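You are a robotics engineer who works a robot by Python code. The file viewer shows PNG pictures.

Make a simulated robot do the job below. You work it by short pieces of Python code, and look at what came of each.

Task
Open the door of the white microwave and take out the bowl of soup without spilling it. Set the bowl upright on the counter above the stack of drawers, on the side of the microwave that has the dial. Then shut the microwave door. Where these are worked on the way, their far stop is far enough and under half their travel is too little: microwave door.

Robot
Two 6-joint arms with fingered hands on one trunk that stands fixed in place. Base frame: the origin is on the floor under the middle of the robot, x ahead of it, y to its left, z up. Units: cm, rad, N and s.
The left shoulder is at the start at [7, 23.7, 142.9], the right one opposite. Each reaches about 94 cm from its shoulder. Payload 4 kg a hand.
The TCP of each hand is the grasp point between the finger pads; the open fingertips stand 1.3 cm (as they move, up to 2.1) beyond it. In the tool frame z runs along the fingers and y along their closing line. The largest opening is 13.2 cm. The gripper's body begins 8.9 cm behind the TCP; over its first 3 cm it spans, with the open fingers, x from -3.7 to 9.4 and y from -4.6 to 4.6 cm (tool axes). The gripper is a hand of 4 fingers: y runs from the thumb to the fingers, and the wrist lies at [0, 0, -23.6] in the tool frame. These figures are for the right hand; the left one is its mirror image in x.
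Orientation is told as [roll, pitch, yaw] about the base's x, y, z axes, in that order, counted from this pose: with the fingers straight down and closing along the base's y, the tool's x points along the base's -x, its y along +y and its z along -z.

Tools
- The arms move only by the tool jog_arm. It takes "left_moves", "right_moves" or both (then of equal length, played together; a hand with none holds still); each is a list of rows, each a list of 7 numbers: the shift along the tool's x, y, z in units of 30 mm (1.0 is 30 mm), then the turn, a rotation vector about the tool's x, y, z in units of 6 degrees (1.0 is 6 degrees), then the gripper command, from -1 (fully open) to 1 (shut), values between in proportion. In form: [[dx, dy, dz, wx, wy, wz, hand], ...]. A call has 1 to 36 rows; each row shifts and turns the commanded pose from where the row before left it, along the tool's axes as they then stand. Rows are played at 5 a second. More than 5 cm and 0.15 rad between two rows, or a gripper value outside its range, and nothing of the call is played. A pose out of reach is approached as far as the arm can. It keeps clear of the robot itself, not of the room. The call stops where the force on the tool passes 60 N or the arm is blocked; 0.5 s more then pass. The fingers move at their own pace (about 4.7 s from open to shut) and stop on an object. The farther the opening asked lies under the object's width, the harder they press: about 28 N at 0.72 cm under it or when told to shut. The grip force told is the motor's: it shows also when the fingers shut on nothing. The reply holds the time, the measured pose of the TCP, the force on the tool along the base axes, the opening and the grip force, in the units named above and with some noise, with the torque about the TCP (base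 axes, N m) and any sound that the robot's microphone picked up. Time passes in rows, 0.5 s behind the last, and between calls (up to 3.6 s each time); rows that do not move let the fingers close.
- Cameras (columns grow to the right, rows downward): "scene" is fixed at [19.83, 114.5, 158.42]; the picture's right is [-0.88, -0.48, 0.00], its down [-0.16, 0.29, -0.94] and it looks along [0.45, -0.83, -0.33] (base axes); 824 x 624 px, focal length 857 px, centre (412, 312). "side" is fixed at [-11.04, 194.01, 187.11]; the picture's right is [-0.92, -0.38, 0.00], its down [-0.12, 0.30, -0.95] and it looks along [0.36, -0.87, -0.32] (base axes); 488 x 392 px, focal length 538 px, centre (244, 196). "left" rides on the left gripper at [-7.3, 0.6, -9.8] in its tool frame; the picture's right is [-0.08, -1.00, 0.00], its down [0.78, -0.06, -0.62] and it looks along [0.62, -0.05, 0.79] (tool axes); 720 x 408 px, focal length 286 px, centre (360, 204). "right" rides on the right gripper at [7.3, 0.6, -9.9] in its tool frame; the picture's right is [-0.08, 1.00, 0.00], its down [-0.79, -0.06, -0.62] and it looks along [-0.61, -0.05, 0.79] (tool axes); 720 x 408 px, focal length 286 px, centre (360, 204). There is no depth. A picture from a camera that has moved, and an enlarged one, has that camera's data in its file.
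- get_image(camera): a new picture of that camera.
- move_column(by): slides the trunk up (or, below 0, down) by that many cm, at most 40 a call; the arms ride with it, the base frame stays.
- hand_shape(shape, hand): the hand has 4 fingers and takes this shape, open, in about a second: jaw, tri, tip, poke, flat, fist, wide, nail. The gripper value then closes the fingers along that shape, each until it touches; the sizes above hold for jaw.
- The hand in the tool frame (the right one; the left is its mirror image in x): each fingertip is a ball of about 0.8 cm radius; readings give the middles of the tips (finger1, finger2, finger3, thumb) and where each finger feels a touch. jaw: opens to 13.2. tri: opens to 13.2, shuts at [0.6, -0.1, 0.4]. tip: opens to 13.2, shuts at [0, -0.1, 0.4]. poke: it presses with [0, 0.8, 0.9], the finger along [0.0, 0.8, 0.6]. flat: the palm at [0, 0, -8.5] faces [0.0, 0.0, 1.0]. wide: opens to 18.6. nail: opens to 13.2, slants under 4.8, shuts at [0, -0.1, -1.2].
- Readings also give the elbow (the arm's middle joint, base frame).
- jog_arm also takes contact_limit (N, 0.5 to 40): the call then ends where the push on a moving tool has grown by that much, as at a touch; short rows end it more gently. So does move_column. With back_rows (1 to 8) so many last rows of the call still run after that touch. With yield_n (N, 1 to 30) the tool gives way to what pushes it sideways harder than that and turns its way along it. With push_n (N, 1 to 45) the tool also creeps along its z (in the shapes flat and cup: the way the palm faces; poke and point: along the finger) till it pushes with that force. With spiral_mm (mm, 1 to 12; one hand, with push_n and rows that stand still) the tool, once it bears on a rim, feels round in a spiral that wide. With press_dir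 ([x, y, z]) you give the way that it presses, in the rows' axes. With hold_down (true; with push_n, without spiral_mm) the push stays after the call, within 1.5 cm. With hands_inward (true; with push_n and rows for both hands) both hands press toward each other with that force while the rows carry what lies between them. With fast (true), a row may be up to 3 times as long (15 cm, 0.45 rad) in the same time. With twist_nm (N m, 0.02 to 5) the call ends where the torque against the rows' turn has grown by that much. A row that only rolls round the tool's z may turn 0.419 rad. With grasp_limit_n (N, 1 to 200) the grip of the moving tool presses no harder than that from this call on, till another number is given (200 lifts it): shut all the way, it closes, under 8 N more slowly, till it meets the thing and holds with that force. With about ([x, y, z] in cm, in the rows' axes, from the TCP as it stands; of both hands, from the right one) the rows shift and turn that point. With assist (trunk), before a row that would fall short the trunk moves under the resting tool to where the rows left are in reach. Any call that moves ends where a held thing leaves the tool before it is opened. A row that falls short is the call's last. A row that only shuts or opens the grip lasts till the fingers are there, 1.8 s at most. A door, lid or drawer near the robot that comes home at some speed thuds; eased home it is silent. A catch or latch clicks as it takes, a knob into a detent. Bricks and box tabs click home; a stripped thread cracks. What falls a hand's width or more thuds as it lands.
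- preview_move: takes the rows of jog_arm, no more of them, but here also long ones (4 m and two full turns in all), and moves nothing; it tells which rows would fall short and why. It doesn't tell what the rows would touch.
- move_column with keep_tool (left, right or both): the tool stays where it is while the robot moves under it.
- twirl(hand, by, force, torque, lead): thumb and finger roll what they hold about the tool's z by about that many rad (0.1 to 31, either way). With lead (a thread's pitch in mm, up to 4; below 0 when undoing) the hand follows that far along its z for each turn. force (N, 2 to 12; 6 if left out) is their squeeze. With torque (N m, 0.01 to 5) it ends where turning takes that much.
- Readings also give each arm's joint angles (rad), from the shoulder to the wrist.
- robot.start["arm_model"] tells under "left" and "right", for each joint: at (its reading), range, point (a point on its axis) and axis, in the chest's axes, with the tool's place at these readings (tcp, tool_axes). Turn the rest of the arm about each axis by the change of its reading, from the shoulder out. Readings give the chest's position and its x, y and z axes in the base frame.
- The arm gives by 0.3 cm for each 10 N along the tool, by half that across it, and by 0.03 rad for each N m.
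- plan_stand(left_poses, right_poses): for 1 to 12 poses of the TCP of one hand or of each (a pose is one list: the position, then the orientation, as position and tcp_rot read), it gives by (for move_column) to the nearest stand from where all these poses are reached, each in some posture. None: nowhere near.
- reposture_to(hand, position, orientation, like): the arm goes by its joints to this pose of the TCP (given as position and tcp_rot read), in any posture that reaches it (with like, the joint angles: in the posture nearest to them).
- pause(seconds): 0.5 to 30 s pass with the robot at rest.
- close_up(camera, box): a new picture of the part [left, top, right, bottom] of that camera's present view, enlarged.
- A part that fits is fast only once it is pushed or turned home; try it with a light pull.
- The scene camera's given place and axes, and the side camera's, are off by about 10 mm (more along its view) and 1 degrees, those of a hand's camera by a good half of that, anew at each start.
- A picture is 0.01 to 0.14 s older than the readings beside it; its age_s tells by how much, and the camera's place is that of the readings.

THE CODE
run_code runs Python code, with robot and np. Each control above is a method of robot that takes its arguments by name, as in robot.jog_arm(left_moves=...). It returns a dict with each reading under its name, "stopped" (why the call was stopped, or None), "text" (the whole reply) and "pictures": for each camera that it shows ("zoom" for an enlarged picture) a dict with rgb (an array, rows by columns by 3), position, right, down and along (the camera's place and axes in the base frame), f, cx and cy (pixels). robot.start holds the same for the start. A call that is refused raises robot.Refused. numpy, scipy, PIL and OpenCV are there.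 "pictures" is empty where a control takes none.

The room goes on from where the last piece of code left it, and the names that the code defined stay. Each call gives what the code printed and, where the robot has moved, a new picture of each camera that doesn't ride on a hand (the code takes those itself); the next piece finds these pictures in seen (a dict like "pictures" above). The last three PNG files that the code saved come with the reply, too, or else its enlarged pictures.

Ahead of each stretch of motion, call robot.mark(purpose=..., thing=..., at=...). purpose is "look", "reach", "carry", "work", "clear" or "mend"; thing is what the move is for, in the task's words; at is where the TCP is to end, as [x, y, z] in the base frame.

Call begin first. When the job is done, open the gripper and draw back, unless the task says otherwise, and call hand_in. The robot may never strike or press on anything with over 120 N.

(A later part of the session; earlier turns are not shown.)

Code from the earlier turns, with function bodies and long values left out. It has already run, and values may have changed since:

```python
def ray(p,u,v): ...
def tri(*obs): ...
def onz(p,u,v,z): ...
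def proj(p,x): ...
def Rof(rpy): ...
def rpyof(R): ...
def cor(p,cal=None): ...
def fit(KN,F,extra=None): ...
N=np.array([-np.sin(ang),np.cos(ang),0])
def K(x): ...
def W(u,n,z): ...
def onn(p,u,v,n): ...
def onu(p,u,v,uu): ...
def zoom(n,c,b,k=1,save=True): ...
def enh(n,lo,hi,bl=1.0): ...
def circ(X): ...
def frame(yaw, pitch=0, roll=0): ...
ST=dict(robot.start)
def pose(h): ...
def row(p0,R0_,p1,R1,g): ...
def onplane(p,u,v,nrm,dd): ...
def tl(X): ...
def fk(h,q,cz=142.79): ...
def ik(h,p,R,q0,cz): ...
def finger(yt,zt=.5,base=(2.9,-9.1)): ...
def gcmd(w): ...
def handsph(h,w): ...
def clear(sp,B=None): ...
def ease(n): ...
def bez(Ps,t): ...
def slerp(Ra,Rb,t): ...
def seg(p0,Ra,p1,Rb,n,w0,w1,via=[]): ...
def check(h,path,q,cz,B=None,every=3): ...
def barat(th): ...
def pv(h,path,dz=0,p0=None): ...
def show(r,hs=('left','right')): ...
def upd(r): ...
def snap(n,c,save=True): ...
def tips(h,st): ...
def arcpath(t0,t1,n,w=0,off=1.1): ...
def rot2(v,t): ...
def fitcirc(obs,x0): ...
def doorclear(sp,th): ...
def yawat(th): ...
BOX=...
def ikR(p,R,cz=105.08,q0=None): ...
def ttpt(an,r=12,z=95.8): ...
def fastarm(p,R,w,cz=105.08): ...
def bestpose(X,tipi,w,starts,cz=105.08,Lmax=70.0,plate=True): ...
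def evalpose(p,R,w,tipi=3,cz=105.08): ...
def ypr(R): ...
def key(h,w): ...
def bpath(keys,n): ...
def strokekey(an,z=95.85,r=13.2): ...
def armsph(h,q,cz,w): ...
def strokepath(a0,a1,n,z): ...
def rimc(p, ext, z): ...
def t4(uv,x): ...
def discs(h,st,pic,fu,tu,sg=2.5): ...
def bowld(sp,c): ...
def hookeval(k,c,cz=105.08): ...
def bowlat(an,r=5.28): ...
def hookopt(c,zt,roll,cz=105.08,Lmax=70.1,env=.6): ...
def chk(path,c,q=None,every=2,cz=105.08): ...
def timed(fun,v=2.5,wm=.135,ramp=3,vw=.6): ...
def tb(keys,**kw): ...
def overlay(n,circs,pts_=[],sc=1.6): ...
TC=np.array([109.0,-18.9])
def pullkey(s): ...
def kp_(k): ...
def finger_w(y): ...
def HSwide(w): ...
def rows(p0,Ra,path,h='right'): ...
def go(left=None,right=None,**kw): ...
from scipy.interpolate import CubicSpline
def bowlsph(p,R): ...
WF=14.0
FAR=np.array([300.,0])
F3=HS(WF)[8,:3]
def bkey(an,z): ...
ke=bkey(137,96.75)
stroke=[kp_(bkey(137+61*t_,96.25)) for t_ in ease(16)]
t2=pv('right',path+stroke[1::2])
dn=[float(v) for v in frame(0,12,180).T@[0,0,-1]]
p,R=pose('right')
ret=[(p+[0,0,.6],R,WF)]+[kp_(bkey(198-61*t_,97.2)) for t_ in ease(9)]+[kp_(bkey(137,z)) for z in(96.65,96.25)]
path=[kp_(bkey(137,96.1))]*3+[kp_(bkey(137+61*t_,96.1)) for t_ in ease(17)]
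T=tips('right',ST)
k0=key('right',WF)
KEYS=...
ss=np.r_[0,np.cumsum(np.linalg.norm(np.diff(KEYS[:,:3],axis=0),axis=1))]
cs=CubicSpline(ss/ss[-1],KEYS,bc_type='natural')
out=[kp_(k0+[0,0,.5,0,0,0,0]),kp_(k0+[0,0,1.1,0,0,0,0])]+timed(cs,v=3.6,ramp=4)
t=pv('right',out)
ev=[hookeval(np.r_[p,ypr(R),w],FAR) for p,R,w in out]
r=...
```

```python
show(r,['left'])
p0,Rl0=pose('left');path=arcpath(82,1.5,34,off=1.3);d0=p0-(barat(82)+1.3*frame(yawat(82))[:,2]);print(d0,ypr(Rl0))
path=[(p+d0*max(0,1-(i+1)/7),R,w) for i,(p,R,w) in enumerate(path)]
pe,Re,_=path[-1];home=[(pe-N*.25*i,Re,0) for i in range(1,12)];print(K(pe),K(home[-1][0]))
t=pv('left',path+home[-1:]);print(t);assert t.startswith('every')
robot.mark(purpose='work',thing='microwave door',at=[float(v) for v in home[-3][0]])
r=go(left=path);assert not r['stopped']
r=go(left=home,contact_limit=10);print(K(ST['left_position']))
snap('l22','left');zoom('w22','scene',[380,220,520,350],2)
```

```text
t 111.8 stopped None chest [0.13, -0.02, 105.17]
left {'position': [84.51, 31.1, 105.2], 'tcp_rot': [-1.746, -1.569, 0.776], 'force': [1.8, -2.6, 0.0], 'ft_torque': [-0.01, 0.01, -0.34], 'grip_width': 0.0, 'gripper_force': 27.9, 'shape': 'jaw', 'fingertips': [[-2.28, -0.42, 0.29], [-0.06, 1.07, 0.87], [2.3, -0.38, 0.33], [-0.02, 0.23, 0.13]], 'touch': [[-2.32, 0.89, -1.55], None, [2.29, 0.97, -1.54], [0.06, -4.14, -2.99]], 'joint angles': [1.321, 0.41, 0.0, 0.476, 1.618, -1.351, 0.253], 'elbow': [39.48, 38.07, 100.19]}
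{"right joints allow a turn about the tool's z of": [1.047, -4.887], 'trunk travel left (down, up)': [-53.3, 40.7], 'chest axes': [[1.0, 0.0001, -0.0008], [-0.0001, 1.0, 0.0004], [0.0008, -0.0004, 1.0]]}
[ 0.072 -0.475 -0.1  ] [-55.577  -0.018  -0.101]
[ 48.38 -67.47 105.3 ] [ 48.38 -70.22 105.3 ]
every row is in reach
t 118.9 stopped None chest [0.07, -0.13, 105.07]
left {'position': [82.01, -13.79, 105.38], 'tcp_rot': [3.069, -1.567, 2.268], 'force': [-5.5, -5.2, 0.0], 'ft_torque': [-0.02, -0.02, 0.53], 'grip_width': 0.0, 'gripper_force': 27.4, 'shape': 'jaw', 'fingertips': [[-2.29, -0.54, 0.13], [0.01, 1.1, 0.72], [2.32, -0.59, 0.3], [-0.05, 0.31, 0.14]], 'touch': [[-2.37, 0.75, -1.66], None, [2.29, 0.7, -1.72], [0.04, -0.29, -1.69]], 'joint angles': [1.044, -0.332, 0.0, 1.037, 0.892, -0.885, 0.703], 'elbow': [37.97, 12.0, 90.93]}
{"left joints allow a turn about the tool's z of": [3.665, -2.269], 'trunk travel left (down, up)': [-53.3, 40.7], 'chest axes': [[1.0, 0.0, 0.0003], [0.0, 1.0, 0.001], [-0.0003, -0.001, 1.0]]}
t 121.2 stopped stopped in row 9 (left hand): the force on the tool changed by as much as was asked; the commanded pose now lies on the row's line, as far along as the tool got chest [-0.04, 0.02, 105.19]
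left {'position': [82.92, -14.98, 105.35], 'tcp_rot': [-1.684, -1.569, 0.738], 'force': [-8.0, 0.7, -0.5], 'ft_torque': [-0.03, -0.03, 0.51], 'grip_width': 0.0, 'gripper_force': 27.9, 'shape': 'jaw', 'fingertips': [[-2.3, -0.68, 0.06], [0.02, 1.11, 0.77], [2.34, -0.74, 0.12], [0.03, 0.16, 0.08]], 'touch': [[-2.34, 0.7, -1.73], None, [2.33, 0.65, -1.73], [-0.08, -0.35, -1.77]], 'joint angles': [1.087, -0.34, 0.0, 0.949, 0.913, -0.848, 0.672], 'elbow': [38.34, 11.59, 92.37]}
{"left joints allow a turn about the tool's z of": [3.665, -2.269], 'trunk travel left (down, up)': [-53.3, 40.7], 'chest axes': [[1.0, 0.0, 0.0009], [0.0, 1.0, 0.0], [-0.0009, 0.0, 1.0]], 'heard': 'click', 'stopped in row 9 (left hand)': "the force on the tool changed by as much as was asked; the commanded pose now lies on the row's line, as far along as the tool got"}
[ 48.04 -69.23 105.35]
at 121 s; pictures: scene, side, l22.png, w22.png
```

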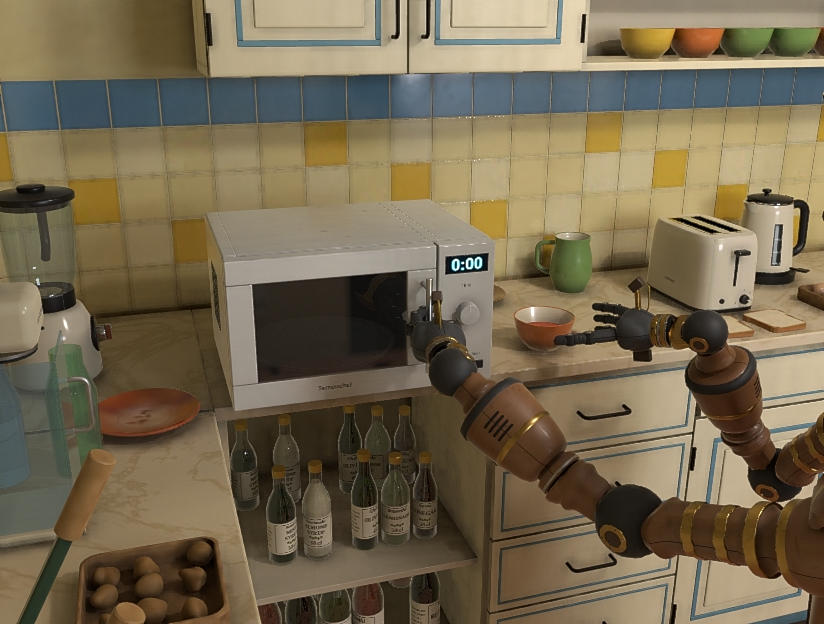

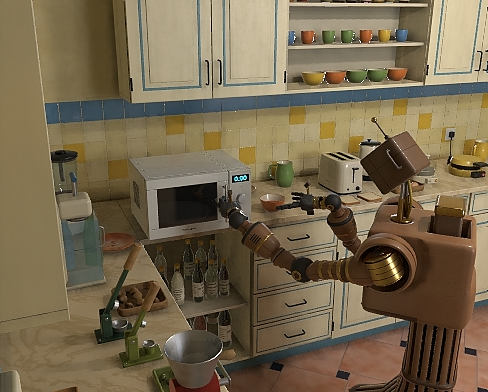

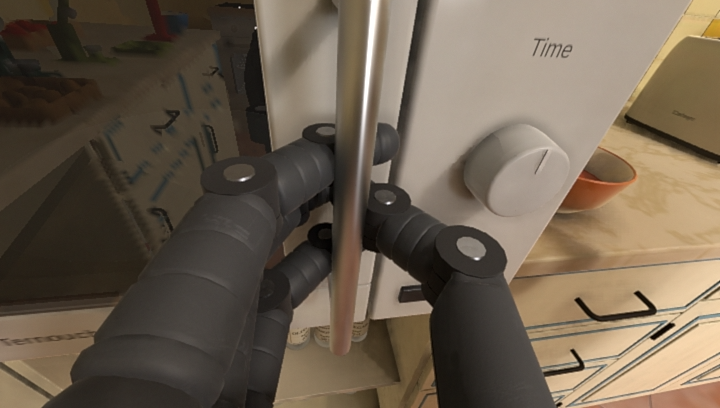

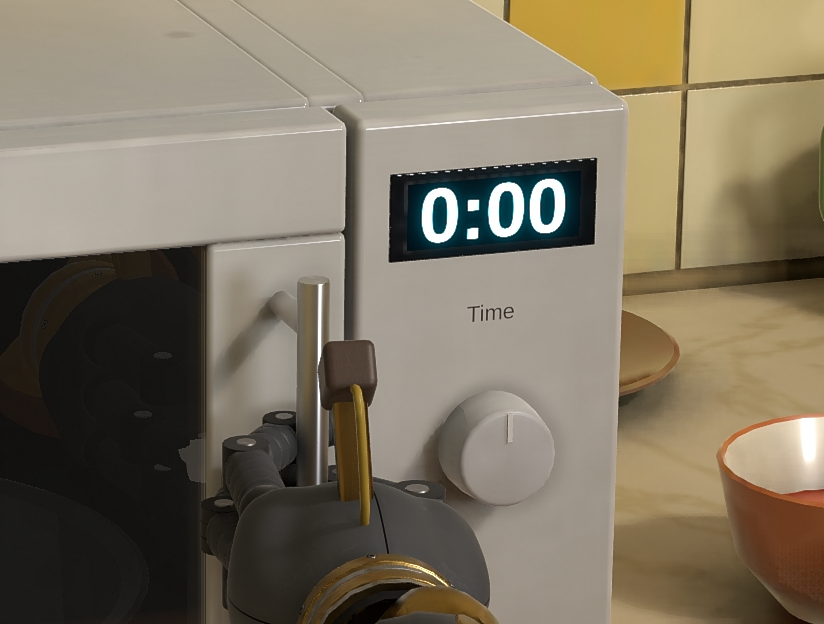

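```python
p,R=pose('left');z=R[:,2]
path=[(p,R,1.2),(p-.25*z,R,1.8),(p-.55*z,R,2.4),(p-.55*z,R,4.5)]
n=16;pe=p-17*z+[-2,0,0]
path+=[(bez([p-.55*z,p-8*z,pe],t_),R,4.5+8.7*(i+1)/n) for i,t_ in enumerate(ease(n))]
check('left',path,ST['left_joint angles'],105.1,{k:BOX[k] for k in('panel','dial','btn')},every=3)
t=pv('left',path);print(t);assert t.startswith('every')
robot.mark(purpose='clear',thing='microwave door',at=[float(v) for v in pe])
r=go(left=path)
zoom('w23','scene',[380,220,520,350],2);zoom('w24','scene',[420,230,720,480],2);zoom('s24','side',[110,120,340,290],2)
```

```text
0 [ 82.9 -15.  105.4] [ 1.09 -0.34  0.95  0.91 -0.85  0.67] err 0.00 panel 0.9 elbow [38. 12. 92.]
3 [ 82.6 -14.5 105.3] [ 1.07 -0.34  0.99  0.9  -0.86  0.69] err 0.00 panel 1.6 elbow [38. 12. 92.]
6 [ 81.8 -13.4 105.3] [ 1.03 -0.33  1.06  0.88 -0.9   0.72] err 0.00 dial 1.9 elbow [38. 12. 90.]
9 [ 79.5 -10.6 105.3] [ 0.95 -0.31  1.24  0.85 -0.99  0.78] err 0.00 dial 4.7 elbow [37. 13. 88.]
12 [ 76.4  -6.9 105.3] [ 0.86 -0.27  1.44  0.85 -1.09  0.85] err 0.00 dial 9.4 elbow [35. 14. 85.]
15 [ 73.2  -3.4 105.3] [ 0.78 -0.21  1.61  0.87 -1.17  0.92] err 0.00 dial 14.2 elbow [34. 16. 82.]
18 [ 71.1  -1.4 105.3] [ 0.74 -0.17  1.71  0.9  -1.21  0.96] err 0.00 dial 17.2 elbow [33. 18. 81.]
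19 [ 71.   -1.2 105.3] [ 0.73 -0.17  1.72  0.9  -1.21  0.97] err 0.00 dial 17.5 elbow [33. 18. 81.]
every row is in reach
t 127.9 stopped None chest [-0.01, -0.02, 105.08]
left {'position': [71.21, -0.88, 105.27], 'tcp_rot': [-1.601, -1.573, 0.639], 'force': [-0.9, 0.0, 0.1], 'ft_torque': [-0.02, -0.02, 0.03], 'grip_width': 13.21, 'gripper_force': 0.1, 'shape': 'jaw', 'fingertips': [[-2.31, 7.32, 0.43], [0.0, 7.37, 0.5], [2.33, 7.32, 0.42], [-0.04, -7.53, 0.36]], 'joint angles': [0.747, -0.15, 0.0, 1.696, 0.934, -1.21, 0.958], 'elbow': [33.4, 18.03, 81.53]}
{"left joints allow a turn about the tool's z of": [3.84, -1.92], 'trunk travel left (down, up)': [-53.3, 40.7], 'chest axes': [[1.0, 0.0, -0.0003], [0.0, 1.0, 0.0001], [0.0003, -0.0001, 1.0]]}
at 128 s; pictures: scene, side, w23.png, w24.png, s24.png
```

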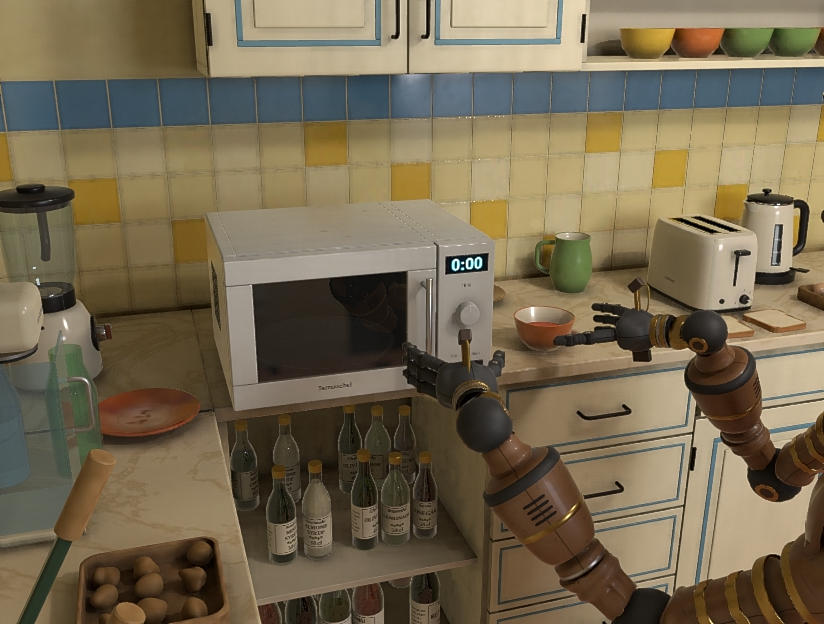

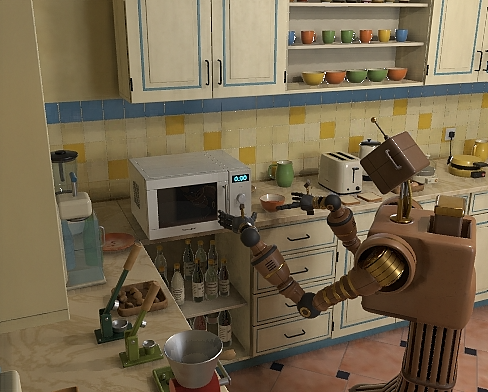

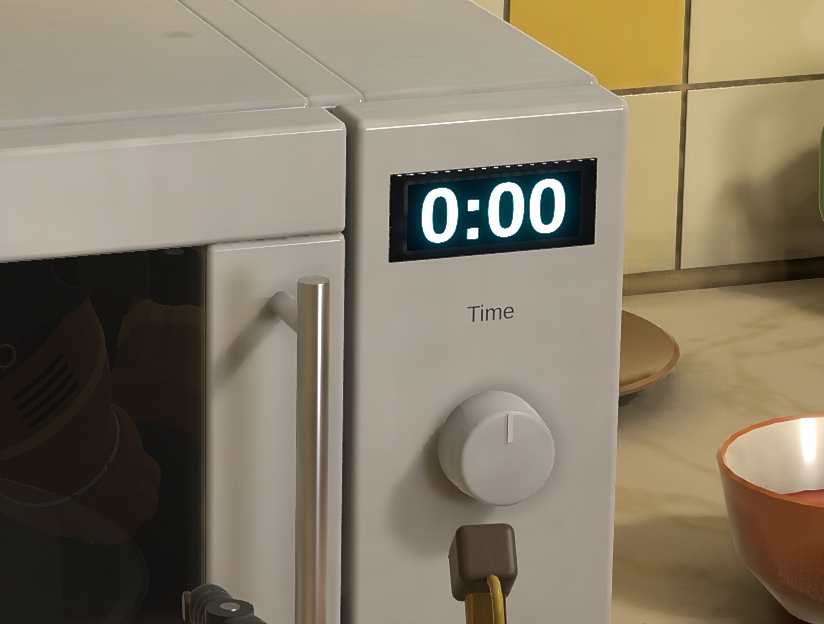

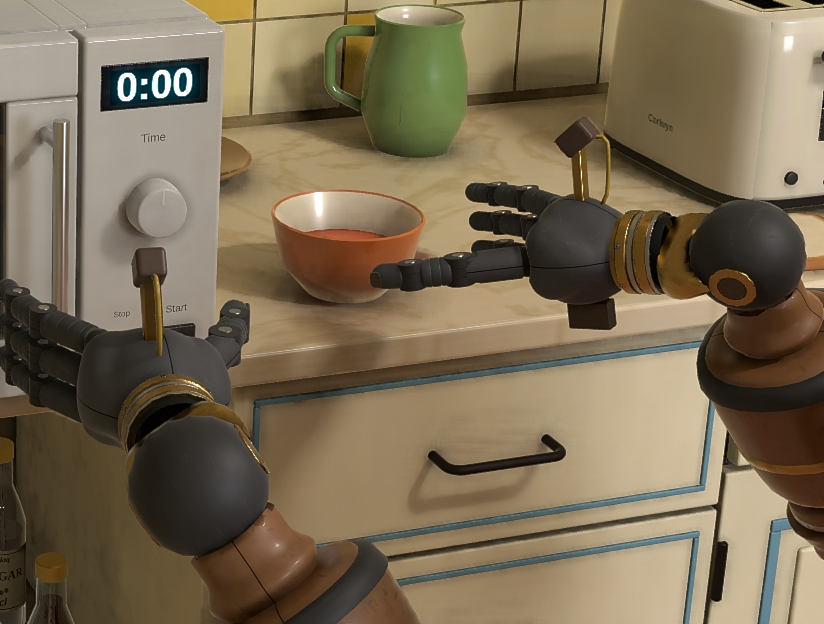

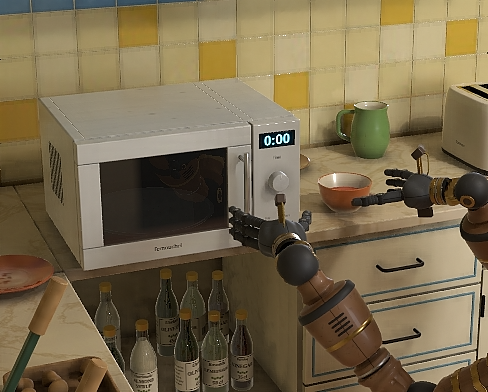

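Request:
hand_in()

```text
Handed in.
```

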